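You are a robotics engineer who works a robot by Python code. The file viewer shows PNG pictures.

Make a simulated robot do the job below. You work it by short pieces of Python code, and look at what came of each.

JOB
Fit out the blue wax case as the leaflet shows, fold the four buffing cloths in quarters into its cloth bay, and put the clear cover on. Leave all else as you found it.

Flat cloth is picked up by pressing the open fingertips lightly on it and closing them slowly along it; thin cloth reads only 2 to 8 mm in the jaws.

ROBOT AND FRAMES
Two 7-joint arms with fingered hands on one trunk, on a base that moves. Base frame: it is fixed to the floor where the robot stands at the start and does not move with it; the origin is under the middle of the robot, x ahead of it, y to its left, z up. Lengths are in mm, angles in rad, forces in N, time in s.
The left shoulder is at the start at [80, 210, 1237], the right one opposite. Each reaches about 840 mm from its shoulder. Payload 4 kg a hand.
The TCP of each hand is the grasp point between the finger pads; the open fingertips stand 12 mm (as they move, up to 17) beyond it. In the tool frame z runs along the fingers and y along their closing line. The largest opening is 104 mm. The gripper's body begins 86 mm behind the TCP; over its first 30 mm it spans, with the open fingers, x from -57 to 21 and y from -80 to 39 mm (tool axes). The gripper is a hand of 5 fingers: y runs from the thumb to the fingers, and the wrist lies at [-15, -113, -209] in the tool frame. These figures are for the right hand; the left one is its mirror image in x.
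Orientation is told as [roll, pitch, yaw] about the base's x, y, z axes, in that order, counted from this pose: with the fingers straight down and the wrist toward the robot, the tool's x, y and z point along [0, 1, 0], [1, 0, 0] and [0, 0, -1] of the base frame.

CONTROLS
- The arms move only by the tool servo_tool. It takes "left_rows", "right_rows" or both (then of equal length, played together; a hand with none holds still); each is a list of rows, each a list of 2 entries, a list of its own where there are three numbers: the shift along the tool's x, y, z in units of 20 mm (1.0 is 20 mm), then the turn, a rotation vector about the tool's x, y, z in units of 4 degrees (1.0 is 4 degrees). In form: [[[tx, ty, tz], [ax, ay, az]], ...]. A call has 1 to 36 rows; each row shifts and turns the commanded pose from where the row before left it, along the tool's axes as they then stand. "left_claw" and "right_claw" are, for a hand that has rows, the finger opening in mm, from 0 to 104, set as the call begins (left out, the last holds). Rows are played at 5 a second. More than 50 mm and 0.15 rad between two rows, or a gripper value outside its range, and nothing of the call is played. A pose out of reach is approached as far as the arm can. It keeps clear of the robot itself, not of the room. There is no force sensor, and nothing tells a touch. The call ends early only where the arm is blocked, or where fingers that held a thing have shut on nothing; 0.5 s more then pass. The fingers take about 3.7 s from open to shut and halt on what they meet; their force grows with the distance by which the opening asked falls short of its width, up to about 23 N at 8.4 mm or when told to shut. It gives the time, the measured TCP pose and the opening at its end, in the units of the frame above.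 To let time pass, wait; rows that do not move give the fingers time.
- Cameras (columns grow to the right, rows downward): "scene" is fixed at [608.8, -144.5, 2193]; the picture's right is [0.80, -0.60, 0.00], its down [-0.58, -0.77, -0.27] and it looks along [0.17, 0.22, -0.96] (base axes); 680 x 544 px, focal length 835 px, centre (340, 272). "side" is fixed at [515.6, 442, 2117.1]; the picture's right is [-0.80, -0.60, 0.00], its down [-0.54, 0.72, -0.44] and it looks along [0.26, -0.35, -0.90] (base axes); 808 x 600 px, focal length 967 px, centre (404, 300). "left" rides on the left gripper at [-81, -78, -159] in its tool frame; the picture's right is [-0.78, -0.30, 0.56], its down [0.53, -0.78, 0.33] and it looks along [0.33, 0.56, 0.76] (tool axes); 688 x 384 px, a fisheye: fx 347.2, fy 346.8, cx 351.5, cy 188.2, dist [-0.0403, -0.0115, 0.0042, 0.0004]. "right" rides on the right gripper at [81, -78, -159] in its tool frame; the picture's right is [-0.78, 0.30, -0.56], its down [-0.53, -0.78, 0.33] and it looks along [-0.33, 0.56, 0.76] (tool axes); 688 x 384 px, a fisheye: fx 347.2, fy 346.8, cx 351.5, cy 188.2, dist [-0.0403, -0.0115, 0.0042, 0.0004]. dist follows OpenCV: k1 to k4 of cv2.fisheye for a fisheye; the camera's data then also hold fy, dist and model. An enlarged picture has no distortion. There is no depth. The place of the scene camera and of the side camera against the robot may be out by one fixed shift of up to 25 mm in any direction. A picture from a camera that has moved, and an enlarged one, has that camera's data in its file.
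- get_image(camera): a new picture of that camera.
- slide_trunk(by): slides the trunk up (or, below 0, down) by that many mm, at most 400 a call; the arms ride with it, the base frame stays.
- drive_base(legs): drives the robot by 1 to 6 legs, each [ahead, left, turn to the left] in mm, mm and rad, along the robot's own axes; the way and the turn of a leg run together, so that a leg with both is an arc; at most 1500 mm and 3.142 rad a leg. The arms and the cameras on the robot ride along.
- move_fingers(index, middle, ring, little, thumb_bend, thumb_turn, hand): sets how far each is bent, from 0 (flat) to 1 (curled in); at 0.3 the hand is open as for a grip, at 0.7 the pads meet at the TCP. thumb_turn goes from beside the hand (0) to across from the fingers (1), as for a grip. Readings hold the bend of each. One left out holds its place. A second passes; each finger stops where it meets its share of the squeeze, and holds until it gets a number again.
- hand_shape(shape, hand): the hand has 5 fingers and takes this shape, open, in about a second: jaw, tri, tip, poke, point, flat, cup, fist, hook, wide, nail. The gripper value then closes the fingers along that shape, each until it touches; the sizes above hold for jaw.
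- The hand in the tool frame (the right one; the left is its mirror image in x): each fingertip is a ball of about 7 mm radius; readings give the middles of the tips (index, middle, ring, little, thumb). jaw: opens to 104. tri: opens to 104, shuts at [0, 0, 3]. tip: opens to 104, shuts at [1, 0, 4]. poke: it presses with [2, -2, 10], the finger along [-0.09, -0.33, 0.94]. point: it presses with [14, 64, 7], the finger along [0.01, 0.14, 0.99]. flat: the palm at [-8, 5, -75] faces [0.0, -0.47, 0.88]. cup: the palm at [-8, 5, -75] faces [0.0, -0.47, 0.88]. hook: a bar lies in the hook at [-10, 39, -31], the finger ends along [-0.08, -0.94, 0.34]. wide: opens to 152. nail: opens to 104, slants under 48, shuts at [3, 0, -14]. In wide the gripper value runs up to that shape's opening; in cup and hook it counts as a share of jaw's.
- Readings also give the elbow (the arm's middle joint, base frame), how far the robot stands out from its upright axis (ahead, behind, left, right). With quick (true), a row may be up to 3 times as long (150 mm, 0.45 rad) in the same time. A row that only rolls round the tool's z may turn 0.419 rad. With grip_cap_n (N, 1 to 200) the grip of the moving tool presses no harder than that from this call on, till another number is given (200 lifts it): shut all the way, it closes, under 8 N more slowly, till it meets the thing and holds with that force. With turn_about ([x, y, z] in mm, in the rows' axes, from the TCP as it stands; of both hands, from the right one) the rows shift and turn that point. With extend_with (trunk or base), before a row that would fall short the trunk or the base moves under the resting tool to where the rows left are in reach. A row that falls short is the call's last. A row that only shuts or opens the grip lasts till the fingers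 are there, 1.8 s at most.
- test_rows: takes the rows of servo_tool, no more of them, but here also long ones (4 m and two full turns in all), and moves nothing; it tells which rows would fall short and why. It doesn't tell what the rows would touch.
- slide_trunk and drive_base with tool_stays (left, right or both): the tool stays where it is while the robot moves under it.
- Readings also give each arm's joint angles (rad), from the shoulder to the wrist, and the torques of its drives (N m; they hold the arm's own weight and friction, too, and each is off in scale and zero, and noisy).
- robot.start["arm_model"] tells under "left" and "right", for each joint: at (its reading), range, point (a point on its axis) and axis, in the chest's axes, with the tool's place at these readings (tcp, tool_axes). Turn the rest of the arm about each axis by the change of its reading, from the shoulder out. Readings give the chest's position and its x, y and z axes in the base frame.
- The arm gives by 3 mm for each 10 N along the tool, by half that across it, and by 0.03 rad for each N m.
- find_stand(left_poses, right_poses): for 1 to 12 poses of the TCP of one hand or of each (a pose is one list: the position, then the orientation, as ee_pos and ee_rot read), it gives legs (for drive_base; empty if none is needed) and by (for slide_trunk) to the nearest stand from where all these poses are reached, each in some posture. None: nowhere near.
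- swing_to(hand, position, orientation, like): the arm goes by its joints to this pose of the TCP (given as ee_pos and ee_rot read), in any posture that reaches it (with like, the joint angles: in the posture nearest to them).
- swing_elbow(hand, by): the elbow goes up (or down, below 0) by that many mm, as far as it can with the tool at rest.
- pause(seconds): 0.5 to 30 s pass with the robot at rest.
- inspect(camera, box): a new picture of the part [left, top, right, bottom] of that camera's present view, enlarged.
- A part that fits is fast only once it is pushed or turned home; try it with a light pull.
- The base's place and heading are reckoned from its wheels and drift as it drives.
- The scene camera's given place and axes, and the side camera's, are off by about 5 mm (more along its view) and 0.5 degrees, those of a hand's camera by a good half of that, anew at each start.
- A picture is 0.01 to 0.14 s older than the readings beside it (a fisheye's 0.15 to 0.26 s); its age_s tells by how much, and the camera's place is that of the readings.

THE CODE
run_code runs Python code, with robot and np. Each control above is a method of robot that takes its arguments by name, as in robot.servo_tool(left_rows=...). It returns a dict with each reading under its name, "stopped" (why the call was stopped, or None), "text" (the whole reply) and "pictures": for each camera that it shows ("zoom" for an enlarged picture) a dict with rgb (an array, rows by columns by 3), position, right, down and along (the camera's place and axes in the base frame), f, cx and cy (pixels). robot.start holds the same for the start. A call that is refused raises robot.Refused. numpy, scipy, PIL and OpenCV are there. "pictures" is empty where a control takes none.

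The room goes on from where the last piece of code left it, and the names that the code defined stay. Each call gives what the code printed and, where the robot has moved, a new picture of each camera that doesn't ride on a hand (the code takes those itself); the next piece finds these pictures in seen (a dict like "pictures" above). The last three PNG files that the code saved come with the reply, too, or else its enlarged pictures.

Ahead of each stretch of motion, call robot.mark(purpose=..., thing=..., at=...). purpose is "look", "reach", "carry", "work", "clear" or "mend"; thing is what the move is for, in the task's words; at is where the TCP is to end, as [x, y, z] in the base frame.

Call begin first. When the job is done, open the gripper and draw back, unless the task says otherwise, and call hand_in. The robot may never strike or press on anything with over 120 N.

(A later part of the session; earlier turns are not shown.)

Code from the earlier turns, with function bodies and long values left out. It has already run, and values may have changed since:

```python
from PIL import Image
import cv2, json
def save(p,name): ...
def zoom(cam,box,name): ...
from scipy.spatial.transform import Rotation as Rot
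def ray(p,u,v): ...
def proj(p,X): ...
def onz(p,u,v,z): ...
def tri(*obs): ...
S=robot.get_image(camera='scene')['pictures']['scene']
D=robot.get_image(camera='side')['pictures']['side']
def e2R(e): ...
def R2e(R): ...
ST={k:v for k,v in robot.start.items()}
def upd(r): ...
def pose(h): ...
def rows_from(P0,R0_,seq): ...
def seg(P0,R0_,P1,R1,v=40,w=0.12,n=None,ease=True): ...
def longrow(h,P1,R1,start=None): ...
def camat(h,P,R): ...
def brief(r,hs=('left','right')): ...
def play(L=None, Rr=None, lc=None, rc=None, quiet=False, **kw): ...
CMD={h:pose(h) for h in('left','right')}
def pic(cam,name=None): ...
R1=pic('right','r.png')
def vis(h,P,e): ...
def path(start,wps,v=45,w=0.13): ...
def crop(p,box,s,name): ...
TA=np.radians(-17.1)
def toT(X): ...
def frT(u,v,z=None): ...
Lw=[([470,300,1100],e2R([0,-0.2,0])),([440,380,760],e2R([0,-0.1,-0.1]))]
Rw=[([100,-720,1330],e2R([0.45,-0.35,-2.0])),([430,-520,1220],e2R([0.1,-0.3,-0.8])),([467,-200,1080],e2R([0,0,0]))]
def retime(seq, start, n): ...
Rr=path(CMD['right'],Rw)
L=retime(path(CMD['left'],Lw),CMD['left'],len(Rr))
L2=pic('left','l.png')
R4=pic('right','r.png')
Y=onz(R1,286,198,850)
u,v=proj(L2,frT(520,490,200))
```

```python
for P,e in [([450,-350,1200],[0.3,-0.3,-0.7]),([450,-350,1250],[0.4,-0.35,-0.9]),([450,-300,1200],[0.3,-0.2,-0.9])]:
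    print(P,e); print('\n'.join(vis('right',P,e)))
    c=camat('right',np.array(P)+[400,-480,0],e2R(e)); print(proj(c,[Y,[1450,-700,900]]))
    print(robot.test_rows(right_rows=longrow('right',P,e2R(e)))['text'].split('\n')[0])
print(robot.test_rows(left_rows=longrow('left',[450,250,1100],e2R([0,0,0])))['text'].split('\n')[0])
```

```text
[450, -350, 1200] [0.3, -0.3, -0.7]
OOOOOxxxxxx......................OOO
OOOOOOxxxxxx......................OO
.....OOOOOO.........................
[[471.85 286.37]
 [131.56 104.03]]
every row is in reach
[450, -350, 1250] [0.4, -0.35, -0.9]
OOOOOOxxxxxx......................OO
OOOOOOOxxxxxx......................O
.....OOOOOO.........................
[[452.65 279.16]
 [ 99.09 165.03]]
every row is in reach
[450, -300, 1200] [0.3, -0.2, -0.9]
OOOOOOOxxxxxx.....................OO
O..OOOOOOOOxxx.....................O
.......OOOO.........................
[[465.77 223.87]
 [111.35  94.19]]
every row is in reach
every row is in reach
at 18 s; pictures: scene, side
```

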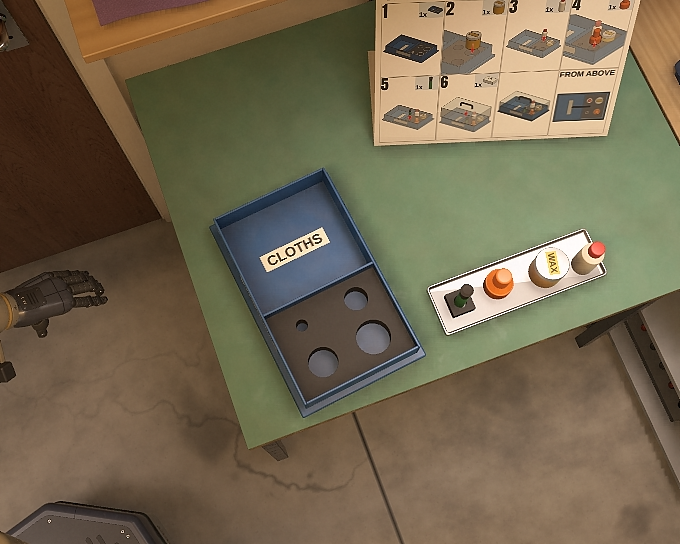

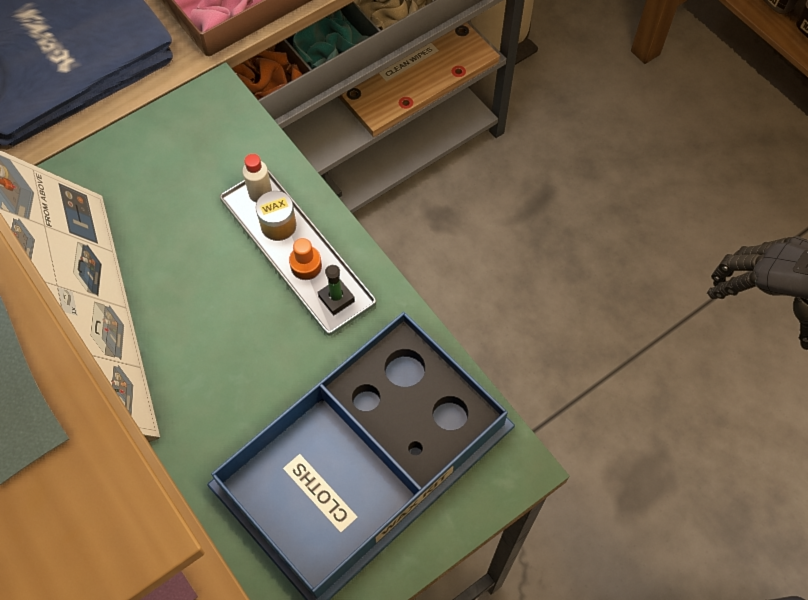

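```python
def drive(legs,**kw):
    r=upd(robot.drive_base(legs=legs,**kw)); 
    for h in('left','right'): CMD[h]=pose(h)
    print(r['stopped'],r['robot x, y, heading']); return r
def base(): return np.array(ST['robot x, y, heading'],float)
def legs_to(*poses):
    x,y,th=base(); out=[]
    for X,Yy,T in poses:
        dx,dy=X-x,Yy-y; c,s=np.cos(th),np.sin(th)
        a,l=c*dx+s*dy,-s*dx+c*dy; dth=(T-th+np.pi)%(2*np.pi)-np.pi
        # arc: body velocity constant
        if abs(dth)>1e-6:
            V=np.array([[np.sin(dth),-(1-np.cos(dth))],[1-np.cos(dth),np.sin(dth)]])/dth
            a,l=np.linalg.solve(V,[a,l])
        out.append([float(a),float(l),float(dth)]); x,y,th=X,Yy,T
    return out
robot.mark(purpose='look',thing='buffing cloths',at=[830,-860,1300])
Rr=path(CMD['right'],[([430,-380,1300],e2R([0.4,-0.3,-1.25]))]); L=path(CMD['left'],[([450,250,1200],e2R([0,-0.25,0]))])
n=max(len(L),len(Rr)); r=play(retime(L,CMD['left'],n),retime(Rr,CMD['right'],n))
r=drive([[400,-480,0]])
R5=pic('right','r.png'); L5=pic('left','l.png')
def zoomat(cam,X,half,name,p=None):
    p=p or pic(cam); u,v=proj(p,X); H,W=p['rgb'].shape[:2]
    hw=half*(W/H if cam in('scene','side') else 1)
    b=[max(0,int(u-hw)),max(0,int(v-half)),min(W,int(u+hw)),min(H,int(v+half))]
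    return zoom(cam,b,name)
ZY=zoomat('right',Y,60,'a.png',R5)
```

```text
t 21.0 stopped: None
  left [ 449.3  249.8 1200.6] [-0.002, -0.251, -0.003] grip 103.7
  right [ 428.5 -379.6 1300.5] [0.398, -0.302, -1.25] grip 103.7
None [389.6, -463.6, -0.003]
at 25 s; pictures: scene, side, r.png, l.png, a.png
```

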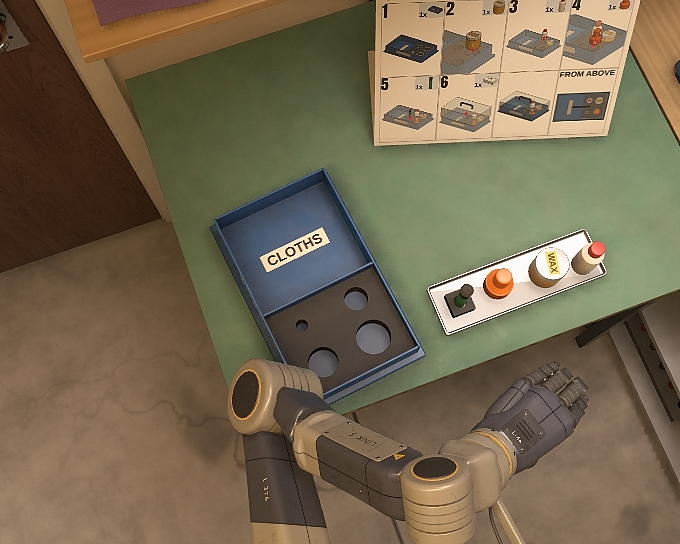

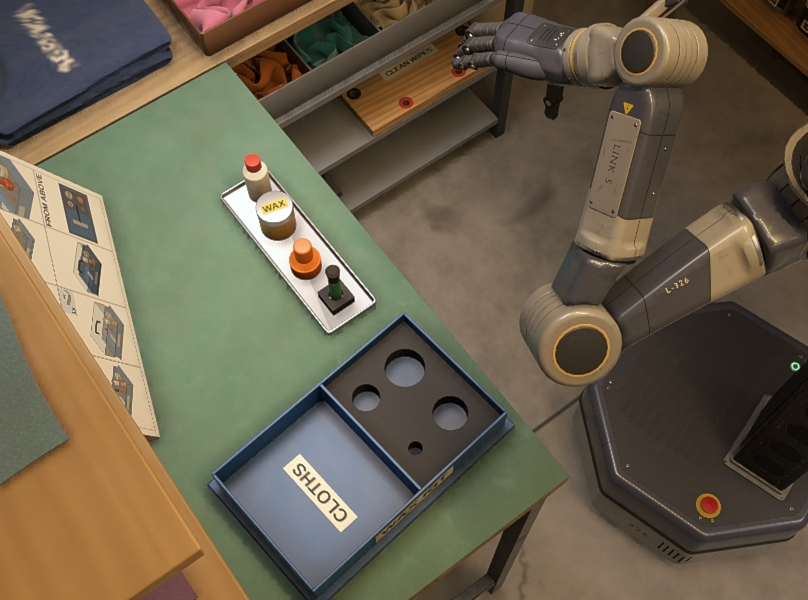

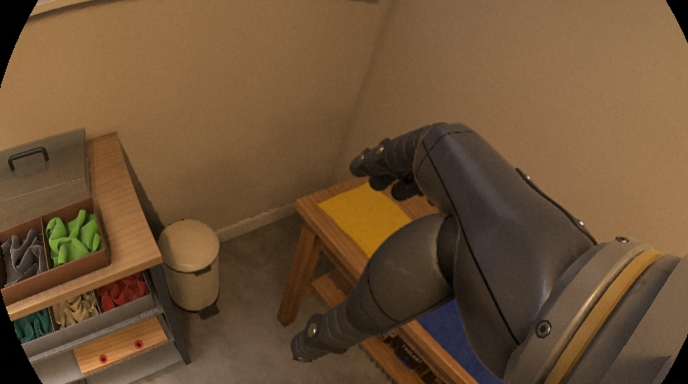

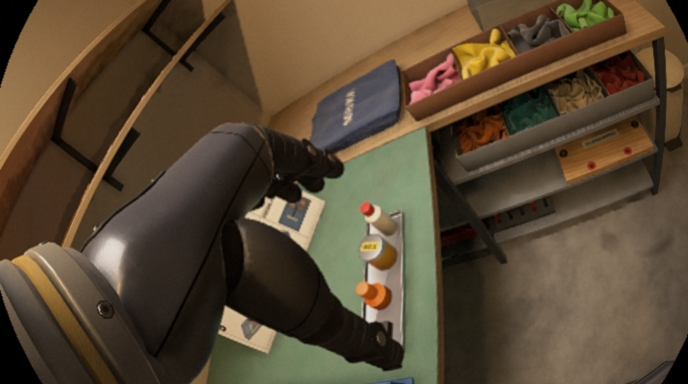

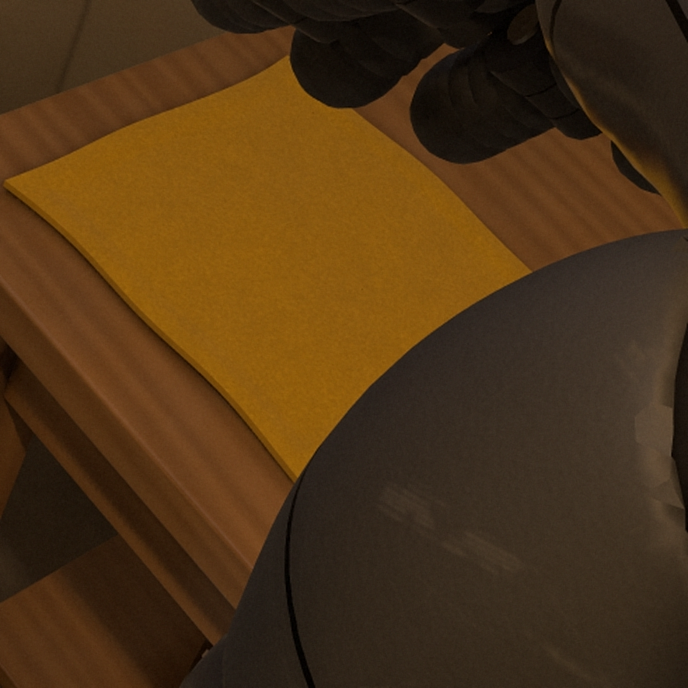

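```python
z=zoom('left',[400,0,630,130],'a.png')
z=zoom('right',[10,120,130,300],'b.png')
z=zoom('left',[450,20,520,90],'c.png')
```

```text
at 25 s; pictures: a.png, b.png, c.png
```

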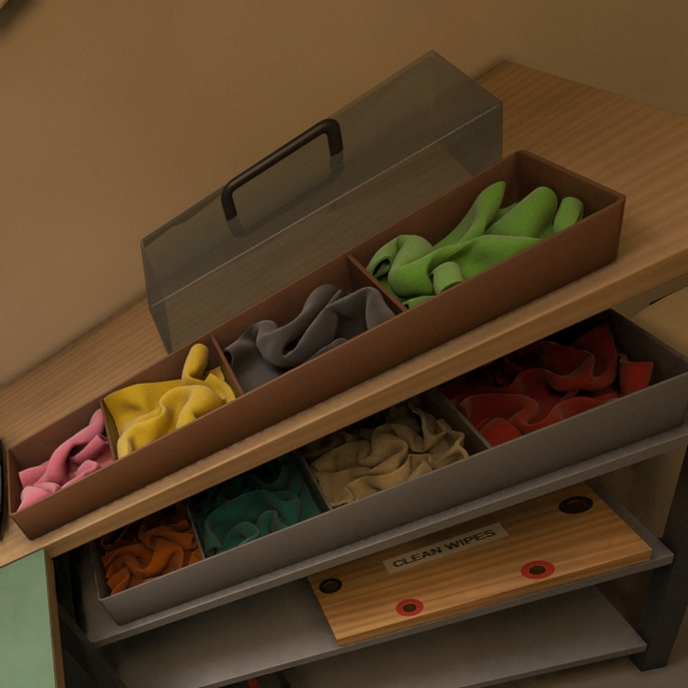

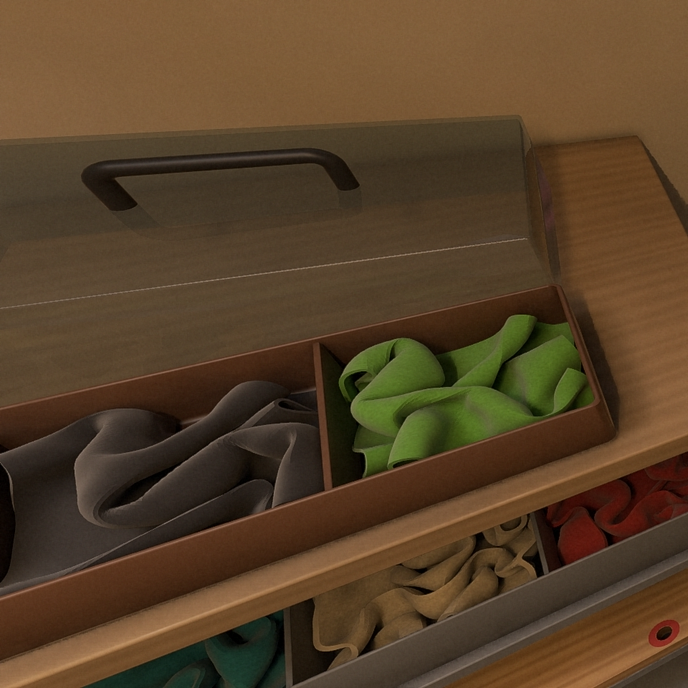

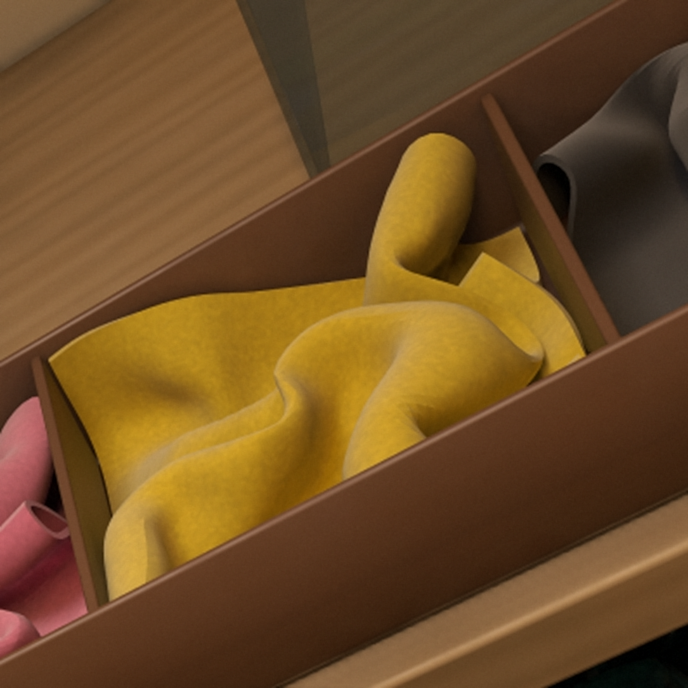

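```python
robot.mark(purpose='reach',thing='wax tin',at=[1115,-47,1100])
xy=frT(400,-340)
lg=legs_to((xy[0],xy[1],TA+np.pi/2)); print(lg)
r=drive(lg)
R6=pic('right','r.png'); L6=pic('left','l.png')
print(r['stands out'])
```

```text
[[408.16102600148974, -247.30199091919303, 1.2753450247038662]]
None [825.4, -413.9, 1.308]
[520.0, 270.0, 540.0, 460.0]
at 29 s; pictures: scene, side, r.png, l.png
```

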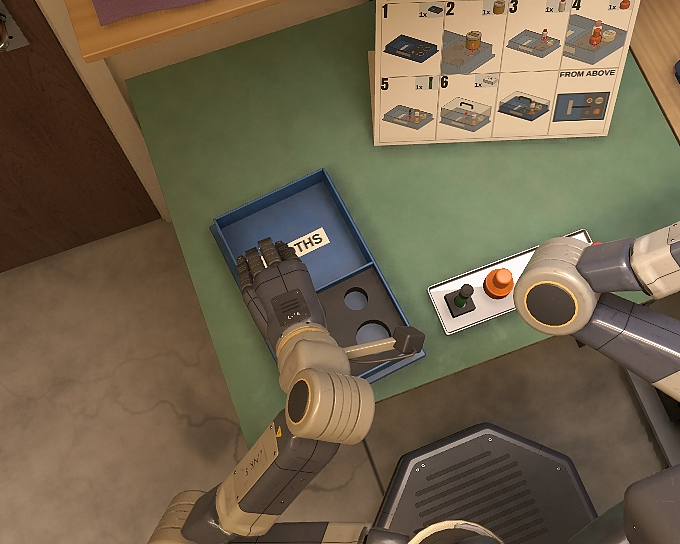

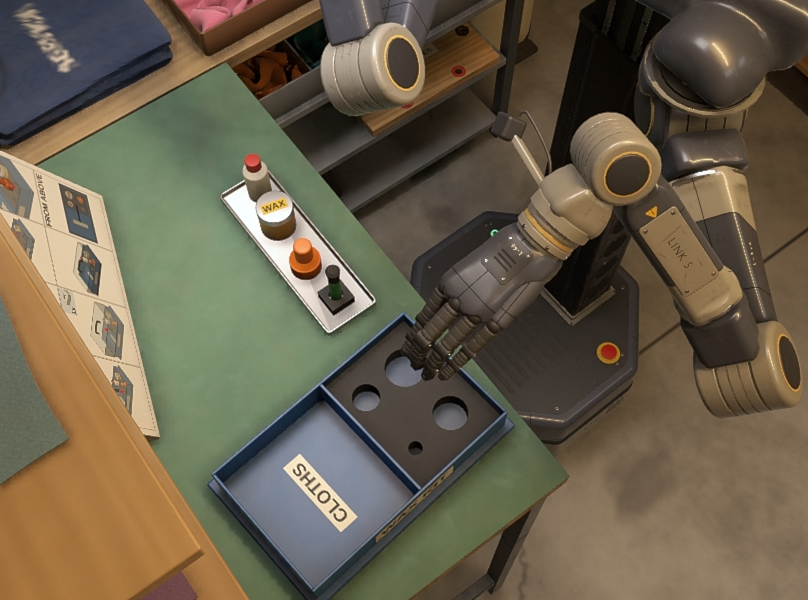

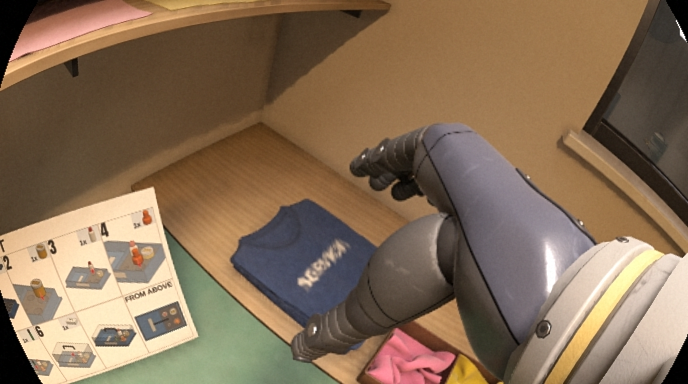

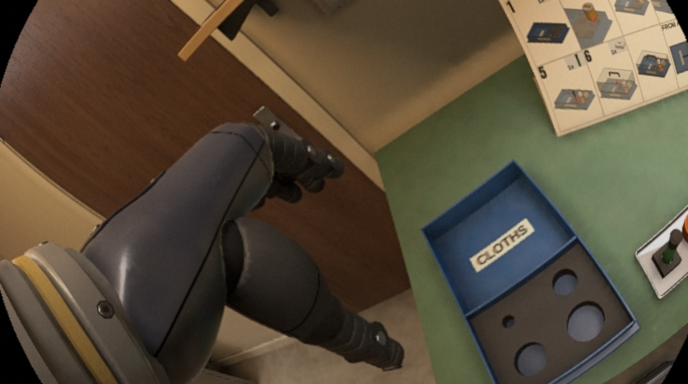

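```python
z=zoom('left',[0,30,200,300],'a.png')
z=zoom('right',[0,30,200,300],'b.png')
z=zoom('left',[100,290,330,384],'c.png')
```

```text
at 29 s; pictures: a.png, b.png, c.png
```

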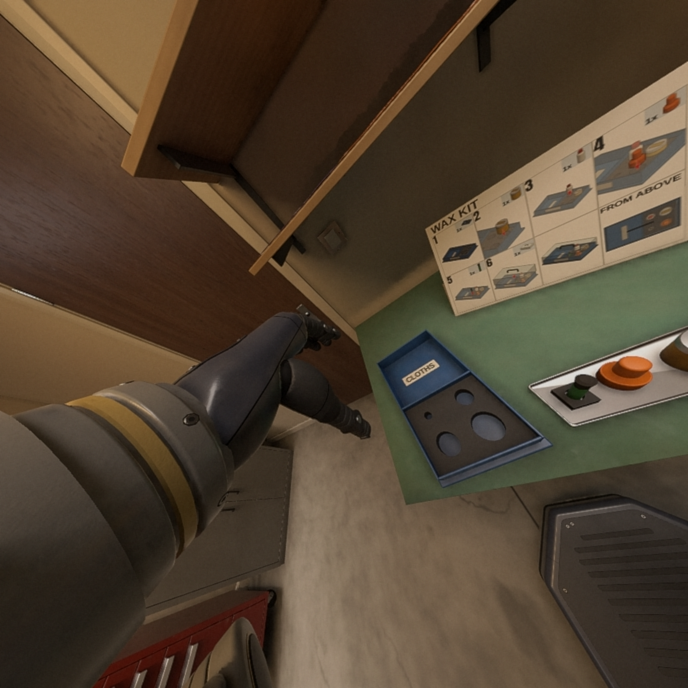

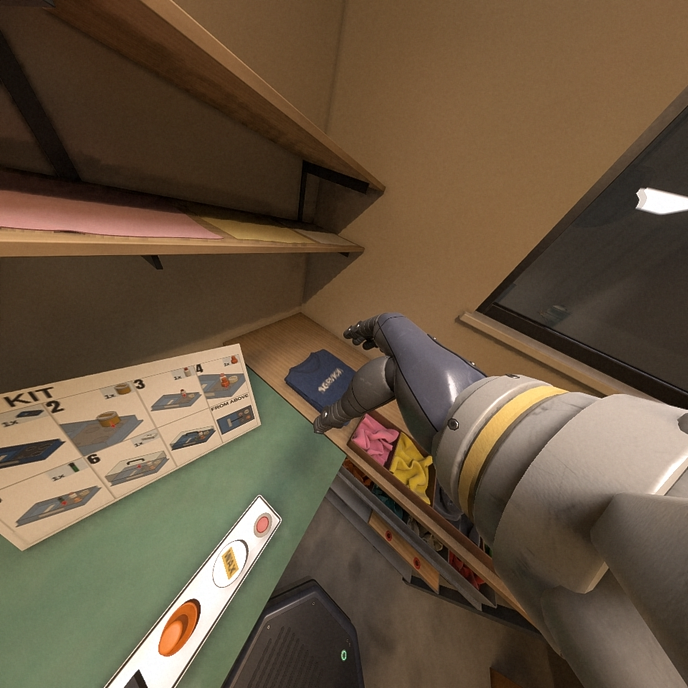

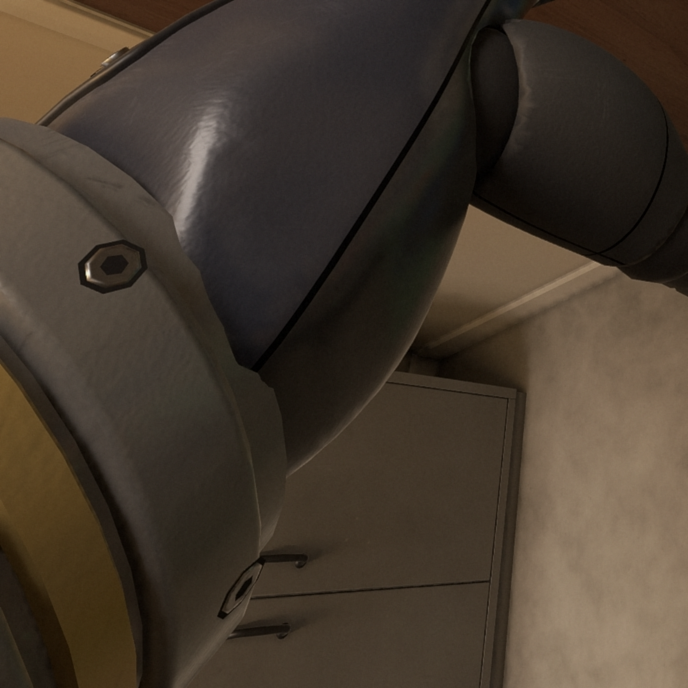

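```python
z=zoom('right',[0,0,260,90],'a.png')
def B2W(p,e):
    x,y,th=base(); c,s=np.cos(th),np.sin(th)
    return np.array([x+c*p[0]-s*p[1],y+s*p[0]+c*p[1],p[2]]), Rot.from_euler('z',th).as_matrix()@e2R(e)
for p,e in [([300,560,1350],[-0.5,-0.4,1.5]),([250,600,1350],[-0.5,-0.4,1.7]),([250,600,1400],[-0.6,-0.3,1.6])]:
    P,R=B2W(p,e); c=camat('left',P,R); print(proj(c,[[-1000,-200,950],[-900,200,950],[-800,700,950]]).round())
    print(robot.test_rows(left_rows=longrow('left',P,R))['text'].split('\n')[0])
for p,e in [([480,-250,1700],[0.3,-0.5,0.3]),([450,-250,1650],[0.3,-0.6,0.3])]:
    P,R=B2W(p,e); c=camat('right',P,R); print(c['position'],proj(c,[frT(100,550,1700),frT(700,550,1700),frT(1300,550,1700)]).round())
    print(robot.test_rows(right_rows=longrow('right',P,R))['text'].split('\n')[0])
# upper shelf height from the side camera: its corner should lie over the lower shelf's corner
for zz in (1600,1650,1700,1750): print(zz,toT(onz(D,199,550,zz)))
print(toT(onz(S,86,57,1360)))
```

```text
[[169. 177.]
 [252. 143.]
 [359. 103.]]
every row is in reach
[[229. 149.]
 [318. 123.]
 [431.  93.]]
every row is in reach
[[177. 143.]
 [266. 117.]
 [379.  90.]]
every row is in reach
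[1166.42 -169.32 1817.24] [[226.  20.]
 [490. 164.]
 [684. 321.]]
right hand would fall short: row 1 (row 1: the arm would meet the robot's body; short by 286.0 mm and 1.03 rad; no clear posture reaches the last pose from here; with extend_with the robot looks for a place from which the rows are in reach)
[1159.04 -209.22 1751.39] [[234.  24.]
 [494. 153.]
 [688. 302.]]
right hand would fall short: row 1 (row 1: the arm would meet the robot's body; short by 247.0 mm and 1.012 rad; the last pose is in reach with the trunk moved by 200.0 mm; with extend_with the robot looks for a place from which the rows are in reach)
1600 [  -7.65  417.73 1600.  ]
1650 [ -22.21  415.43 1650.  ]
1700 [ -36.77  413.12 1700.  ]
1750 [ -51.32  410.82 1750.  ]
[   4.08  416.44 1360.  ]
at 29 s; pictures: scene, side, a.png
```

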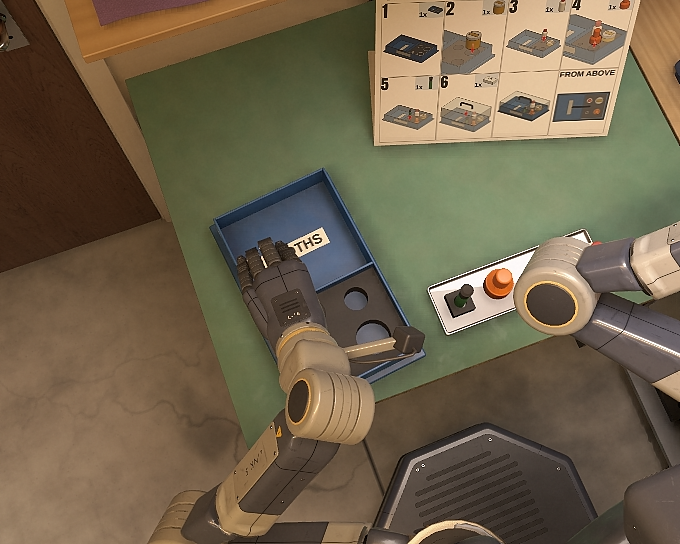

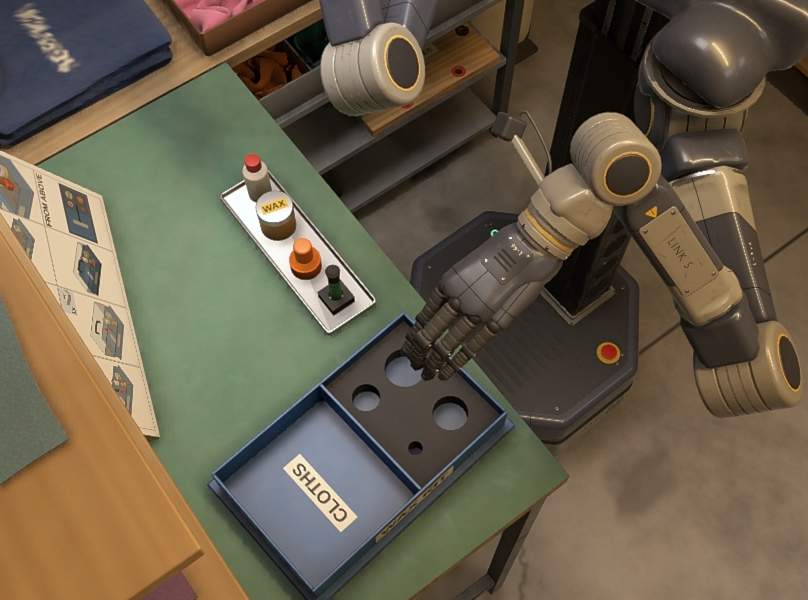

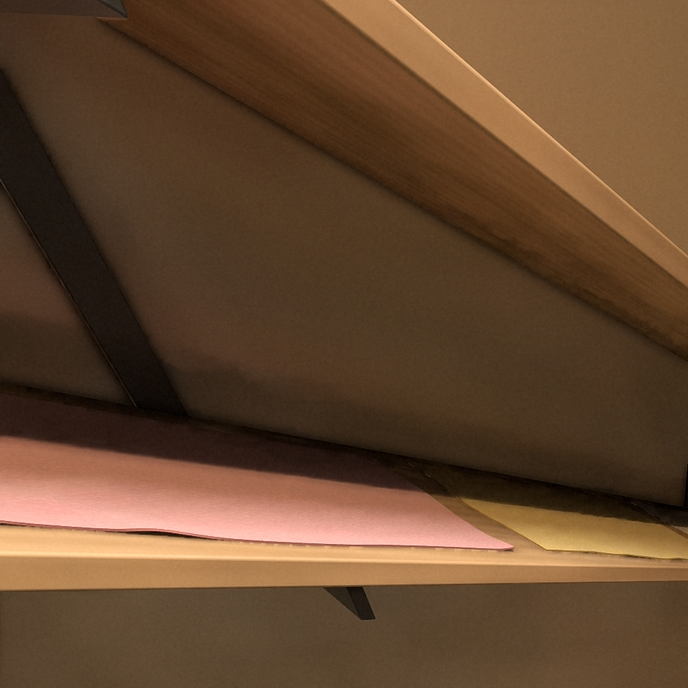

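```python
for p,e in [([200,620,1560],[-0.5,-0.5,1.9]),([200,600,1520],[-0.5,-0.45,1.9]),([150,620,1550],[-0.5,-0.4,2.0])]:
    P,R=B2W(p,e); c=camat('left',P,R); print(c['position'],toT(P),proj(c,[[-1000,-200,950],[-900,200,950],[-800,700,950],frT(100,550,1560),frT(700,550,1560)]).round().tolist())
    mid=B2W([430,450,1380],[-0.25,-0.4,0.9])
    print(robot.test_rows(left_rows=rows_from(*CMD['left'],[mid,(P,R)]))['text'].split('\n')[0])
```

```text
[ 431.96  -54.33 1679.04] [-237.18 -155.31 1560.  ] [[316.0, 196.0], [404.0, 180.0], [512.0, 159.0], [1032.0, 303.0], [1499.0, 1050.0]]
left hand would fall short: row 2 (row 2: the arm would meet the robot's body; short by 326.0 mm and 0.89 rad; the last pose is in reach with the trunk moved by 150.0 mm; with extend_with the robot looks for a place from which the rows are in reach)
[ 445.15  -59.94 1646.55] [-217.19 -154.59 1520.  ] [[309.0, 172.0], [398.0, 156.0], [506.0, 137.0], [1026.0, 280.0], [1453.0, 1013.0]]
left hand would fall short: row 2 (row 2: the arm would meet the robot's body; short by 286.0 mm and 0.855 rad; the last pose is in reach with the trunk moved by 100.0 mm; with extend_with the robot looks for a place from which the rows are in reach)
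[ 405.2   -89.43 1683.75] [-235.39 -205.27 1550.  ] [[342.0, 155.0], [433.0, 145.0], [541.0, 134.0], [1038.0, 386.0], [1245.0, 1127.0]]
left hand would fall short: row 2 (row 2: the arm would meet the robot's body; short by 356.0 mm and 0.977 rad; the last pose is in reach with the trunk moved by 150.0 mm; with extend_with the robot looks for a place from which the rows are in reach)
at 29 s; pictures: scene, side
```

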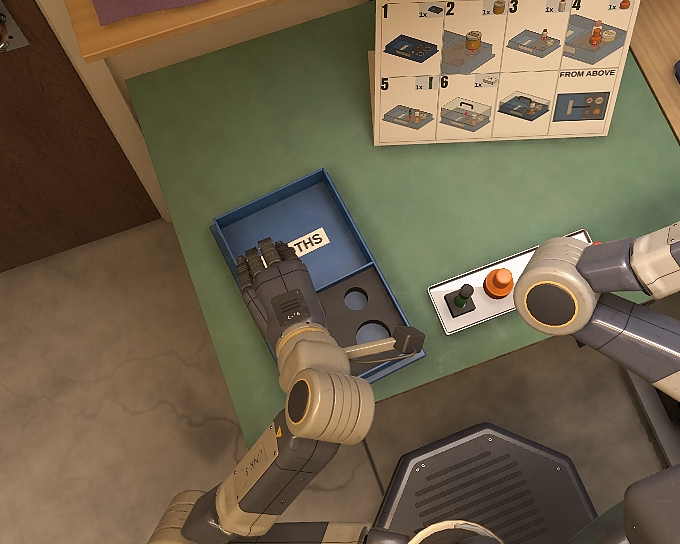

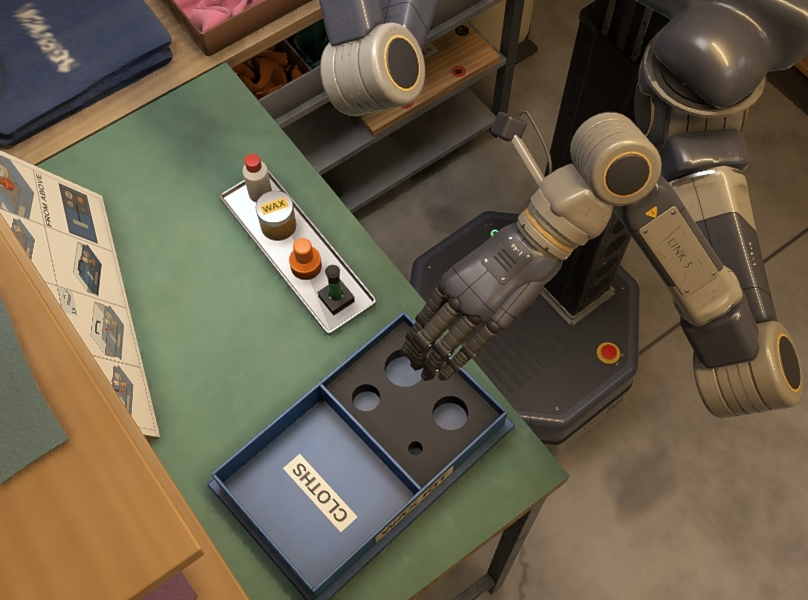

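```python
def test(h,wps,start=None):
    t=robot.test_rows(**{h+'_rows':rows_from(*(start or CMD[h]),[(np.array(p,float),R) for p,R in wps])})['text'].split('\n')[0]
    print(h,t); return t.startswith('every')
wp=[B2W([430,450,1300],[-0.25,-0.3,0.9]),B2W([220,620,1350],[-0.5,-0.3,1.9])]
c=camat('left',*wp[-1]); print(proj(c,[[-1000,-200,950],[-900,200,950],[-800,700,950]]).round().tolist())
if test('left',wp):
    robot.mark(purpose='look',thing='buffing cloths',at=wp[-1][0].tolist())
    play(path(CMD['left'],wp))
    L7=pic('left','l.png')
    z=zoom('left',[230,20,560,200],'a.png')
```

```text
[[279.0, 98.0], [374.0, 81.0], [492.0, 66.0]]
left left hand would fall short: row 2 (row 2: joint 1, 6 at its end (1 is at the shoulder); short by 30.0 mm and 0.105 rad; another posture of the arm reaches the last pose; with extend_with the robot looks for a place from which the rows are in reach)
at 29 s; pictures: scene, side
```

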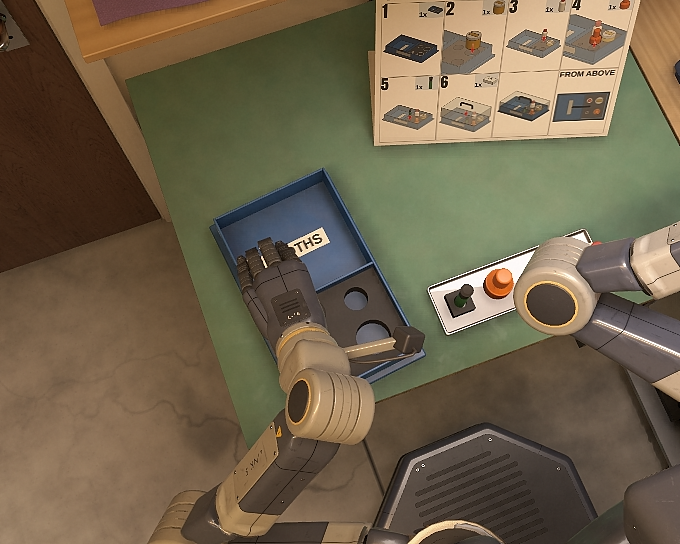

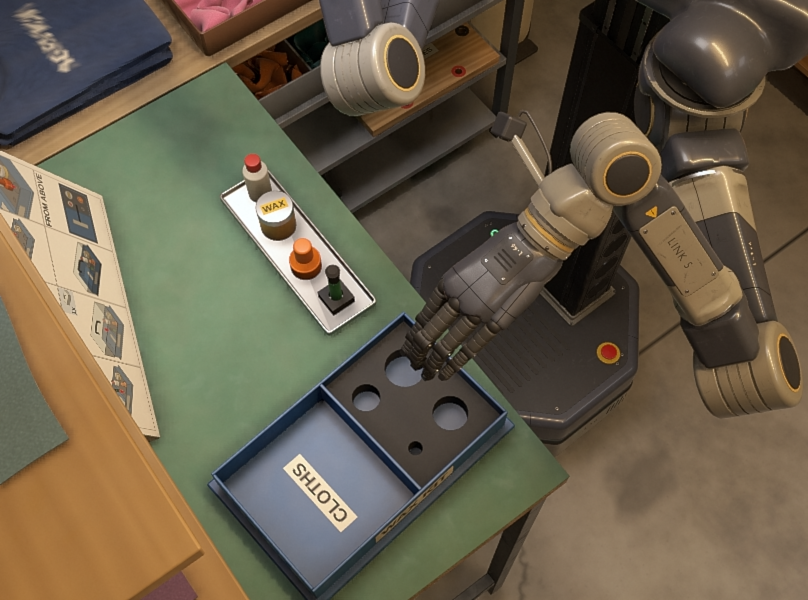

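```python
wp=[B2W([430,450,1280],[-0.25,-0.3,0.85]),B2W([260,620,1320],[-0.5,-0.3,1.72])]
c=camat('left',*wp[-1]); print(proj(c,[[-1000,-200,950],[-900,200,950],[-800,700,950]]).round().tolist())
if test('left',wp):
    robot.mark(purpose='look',thing='buffing cloths',at=wp[-1][0].tolist())
    play(path(CMD['left'],wp))
    L7=pic('left','l.png')
    z=zoom('left',[190,20,480,200],'a.png')
```

```text
[[219.0, 115.0], [311.0, 88.0], [428.0, 61.0]]
left every row is in reach
t 32.0 stopped: None
  left [ 294.1   -1.7 1319.8] [-0.499, -0.3, 3.028] grip 103.7
at 32 s; pictures: scene, side, l.png, a.png
```

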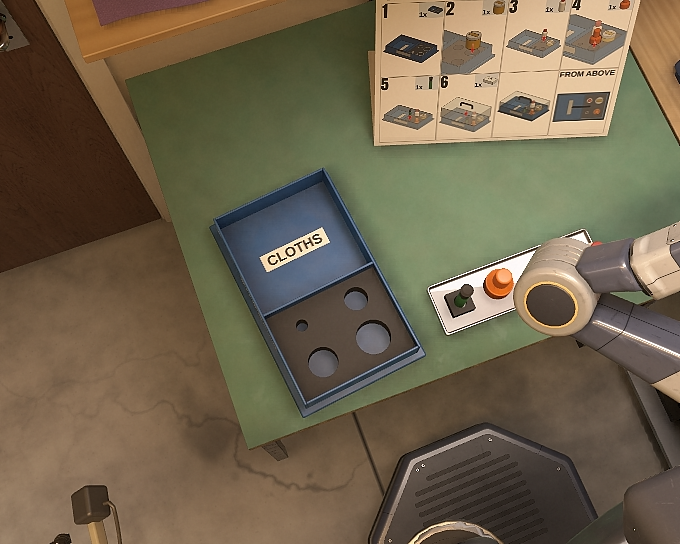

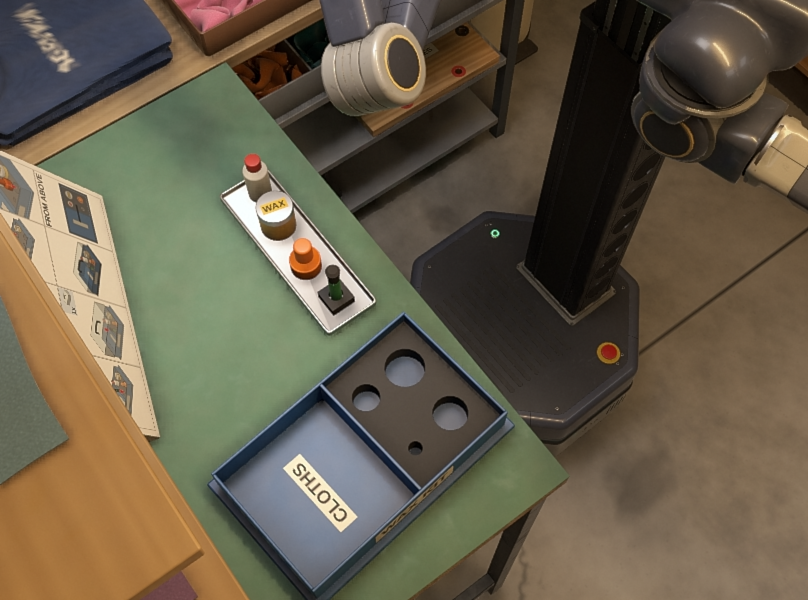

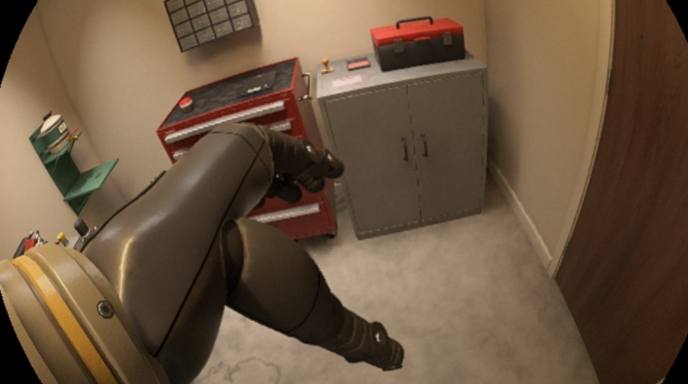

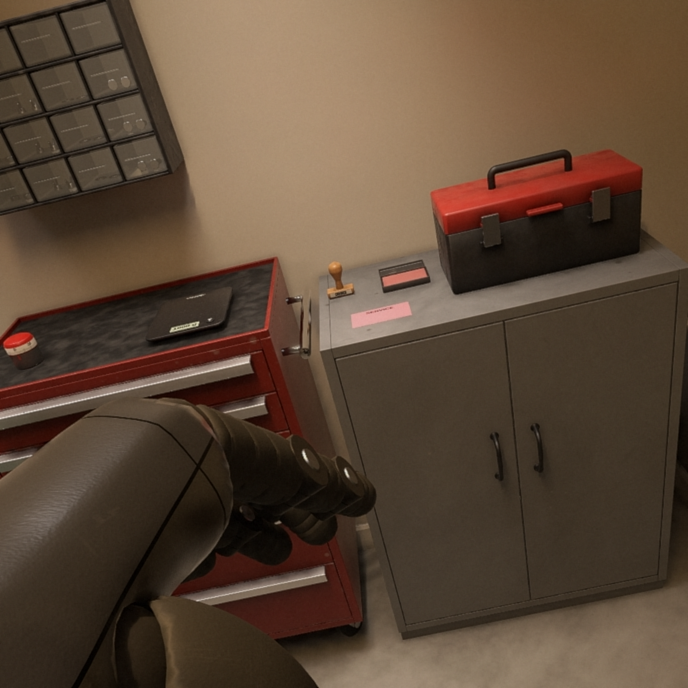

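```python
print(ST['right_joint angles'],ST['right_elbow'],ST['left_joint angles'],ST['left_elbow'])
ZS1=zoom('scene',[255,255,435,420],'a.png')
ZD1=zoom('side',[305,305,525,500],'b.png')
ZD2=zoom('side',[205,145,405,335],'c.png')
print(toT(onz(D,68,438,1560)))
```

```text
[-0.55, 1.63, 0.632, 1.983, -1.457, -1.545, -0.091] [950.0, -104.0, 1238.0] [1.808, 1.56, -0.571, 1.847, 0.757, -1.939, 1.225] [341.0, -285.0, 1216.0]
[ 107.72  448.6  1560.  ]
at 32 s; pictures: a.png, b.png, c.png
```

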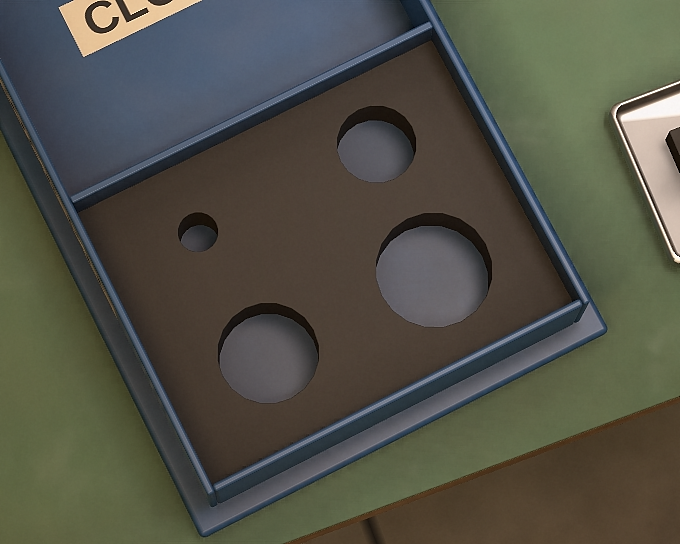

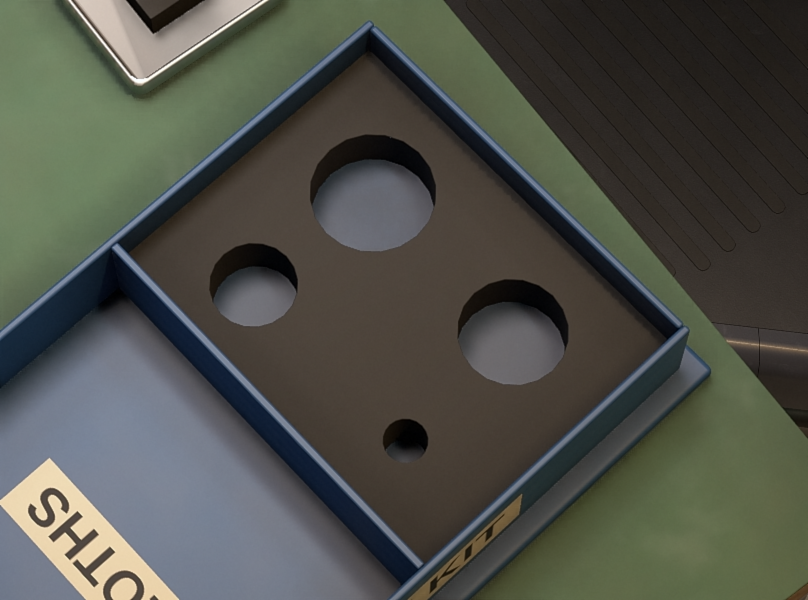

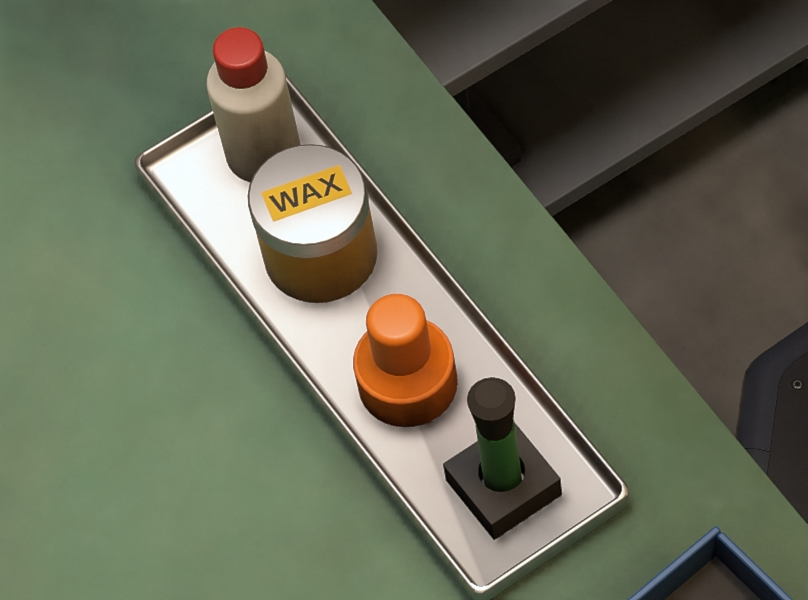

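```python
from scipy.optimize import least_squares
from scipy.ndimage import map_coordinates, gaussian_filter
def circ3(c,r,n=72,a0=0,a1=360):
    t=np.radians(np.linspace(a0,a1,n,endpoint=(a1-a0<360))); return np.array(c)+np.stack([r*np.cos(t),r*np.sin(t),0*t],1)
def edgepts(p,c,r,search=6,n=72,a0=0,a1=360,sign=0):
    img=np.stack([gaussian_filter(p['rgb'][...,k].astype(float),1.0) for k in range(3)],-1)
    uv=proj(p,circ3(c,r,n,a0,a1)); cc=proj(p,c); out=[]
    for q in uv:
        d=(q-cc)/np.linalg.norm(q-cc); s=np.arange(-search,search+.01,0.25)
        pts=q+s[:,None]*d
        if pts.min()<1 or pts[:,0].max()>img.shape[1]-2 or pts[:,1].max()>img.shape[0]-2: continue
        val=np.stack([map_coordinates(img[...,k],[pts[:,1]-0.5,pts[:,0]-0.5],order=1) for k in range(3)],1)
        g=np.linalg.norm(np.gradient(val,axis=0),axis=1); i=np.argmax(g)
        if 0<i<len(s)-1: out.append(pts[i])
    return np.array(out)
def fitcirc_z(p,pts,z):
    X=np.array([onz(p,u,v,z) for u,v in pts])[:,:2]
    f=lambda q: np.hypot(X[:,0]-q[0],X[:,1]-q[1])-q[2]
    m=X.mean(0); s=least_squares(f,[m[0],m[1],np.linalg.norm(X-m,axis=1).mean()],loss='cauchy',f_scale=0.3)
    return np.r_[s.x[:2],z],s.x[2],np.median(abs(f(s.x)))
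def findcirc(p,uv,r,z,search=7,**kw):
    c=onz(p,*uv,z)
    for it in range(3):
        pts=edgepts(p,c,r,search if it==0 else max(3,search//2),**kw); c,r,e=fitcirc_z(p,pts,z)
    return proj(p,c),r,e
H={'wax':((434,270),(373,193),31),'bottle':((376,144),(254,285),21.5),'orange':((269,353),(513,332),27),'brush':((198,232),(405,441),11)}
HO={}
for k,(a,b,r) in H.items():
    X,_=tri((ZS1,*a),(ZD1,*b))
    ua,ra,ea=findcirc(ZS1,a,r,X[2]); ub,rb,eb=findcirc(ZD1,b,r,X[2])
    X,e=tri((ZS1,*ua),(ZD1,*ub)); HO[k]=(ua,ub); print(k,X,e,ra,rb,ea,eb,toT(X))
for n,a,b in [('rim NR',(586,302),(370,23)),('rim NL',(212,488),(687,329)),('flange NL',(203,536),(711,374)),('label',(84,57),(50,458))]:
    X,e=tri((ZS1,*a),(ZD1,*b)); print(n,X,e,toT(X))
```

```text
wax [814.14  35.61 880.06] [1.49 1.49] 28.179496193779777 28.17534870951413 0.09769669089105193 0.09466093691110444 [246.62  93.25 880.06]
bottle [830.21 102.27 880.37] [1.53 1.53] 19.400810240624576 19.414959431577575 0.07091718746602105 0.08314449698113968 [242.38 161.69 880.37]
orange [725.74  51.71 879.97] [1.54 1.54] 24.302870066488794 24.305310095899653 0.11397129891109259 0.09247534399026591 [157.39  82.65 879.97]
brush [734.09 119.76 880.15] [1.61 1.61] 9.799208445820787 9.757044576210145 0.09862864443307373 0.04416924904324393 [145.37 150.14 880.15]
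rim NR [859.2  -23.28 900.51] [1.81 1.81] [307.01  50.21 900.51]
rim NL [663.55  13.15 902.04] [0.54 0.54] [109.3   27.5  902.04]
flange NL [649.34   4.23 845.24] [1.22 1.22] [ 98.33  14.8  845.24]
label [778.5  218.58 974.56] [50.92 50.92] [158.76 257.65 974.56]
at 32 s; pictures: none, as the robot has not moved
```

```python
def overlay(p,items,name,scale=1):
    im=p['rgb'].copy()
    if scale!=1: im=cv2.resize(im,None,fx=scale,fy=scale,interpolation=cv2.INTER_CUBIC)
    for X,col in items:
        uv=np.atleast_2d(proj(p,X))
        for q in uv:
            if np.all(np.isfinite(q)) and abs(q).max()<1e4: cv2.circle(im,(int(round(q[0]*scale-0.5)),int(round(q[1]*scale-0.5))),1 if len(uv)>8 else 3,col,-1)
    Image.fromarray(im).save(name)
for n,uv,r,z in [('wax',(306,194),26,902),('cap',(238,49),10,937),('otop',(396,317),11,913),('btop',(491,399),9,938)]:
    u,r,e=findcirc(ZD2,uv,r,z,search=5); c=onz(ZD2,*u,z); print(n,u,r,e,c,toT(c))
u,r,e=findcirc(ZD2,(405,362),22,868,search=5); print('obase',r,e,onz(ZD2,*u,868))
# widths from silhouettes
for n,w,X in [('bottle body',84,[1173,-74,915]),('wax body',116,[1115,-47,865]),('obase',103,[1034,-17,865]),('ohandle',59,[1034,-17,905]),('brush stem',40,[966,-2,895]),('brush head',48,[966,-2,935]),('cap',50,[1173,-74,932])]:
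    print(n,w/ZD2['f']*((np.array(X)-ZD2['position'])@ZD2['along']))
```

```text
wax [306.73 194.21] 26.835416535228667 0.19758033578832013 [1116.6   -47.32  902.  ] [560.09 102.92 902.  ]
cap [237.73  47.11] 11.10604275301595 0.15612895039013175 [1176.34  -75.39  937.  ] [625.45  93.66 937.  ]
otop [395.91 315.92] 11.737043847635247 0.15792867245454634 [1037.35  -17.52  913.  ] [475.59 108.1  913.  ]
btop [491.25 399.13] 10.604900719873429 0.08255028222387928 [966.72  -0.52 938.  ] [403.09 103.58 938.  ]
obase 23.309354620631993 0.104539368077047 [1039.36  -18.7   868.  ]
bottle body 39.4446916792144
wax body 55.231300988543374
obase 47.963970216039286
ohandle 26.781416540098196
brush stem 17.97031450081833
brush head 21.000507024549915
cap 23.22935302782324
at 32 s; pictures: none, as the robot has not moved
```

```python
for k,uv in [('wax',(586,322)),('bottle',(565,282)),('orange',(531,359)),('brush',(509,322))]:
    X=tri((ZS1,*HO[k][0]),(ZD1,*HO[k][1]))[0]
    print(k,onz(L6,*uv,880)-X,onz(L6,*uv,865)-X)
HD=TA+np.pi/2
def TR(yaw=0,pitch=0,roll=0): return e2R([roll,pitch,HD+yaw])
wp=[(frT(100,60,1250),TR(0.7,-0.25,-0.2)),(frT(10,60,1060),TR(-0.5))]
test('left',wp)
test('right',[(frT(560,100,1060),TR())])
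print(robot.test_rows(right_rows=longrow('right',frT(560,100,1060),TR()))['text'])
```

```text
wax [-20.84 -11.83  -0.06] [-19.23  -9.5  -15.06]
bottle [-21.66 -14.76  -0.37] [-19.55 -10.33 -15.37]
orange [-15.08 -12.19   0.03] [-16.2   -9.35 -14.97]
brush [-16.18 -16.84  -0.15] [-17.06 -11.9  -15.15]
left left hand would fall short: row 1 (row 1: the arm would meet the robot's body; short by 56.0 mm and 0.14 rad; another posture of the arm reaches the last pose; with extend_with the robot looks for a place from which the rows are in reach)
right every row is in reach
every row is in reach
right fingertips at the last pose, as now bent (base frame): [[1127.0, 8.0, 1057.0], [1144.0, 4.0, 1056.0], [1160.0, -1.0, 1060.0], [1174.0, -8.0, 1079.0], [1099.0, -106.0, 1058.0]]
at 32 s; pictures: scene, side
```

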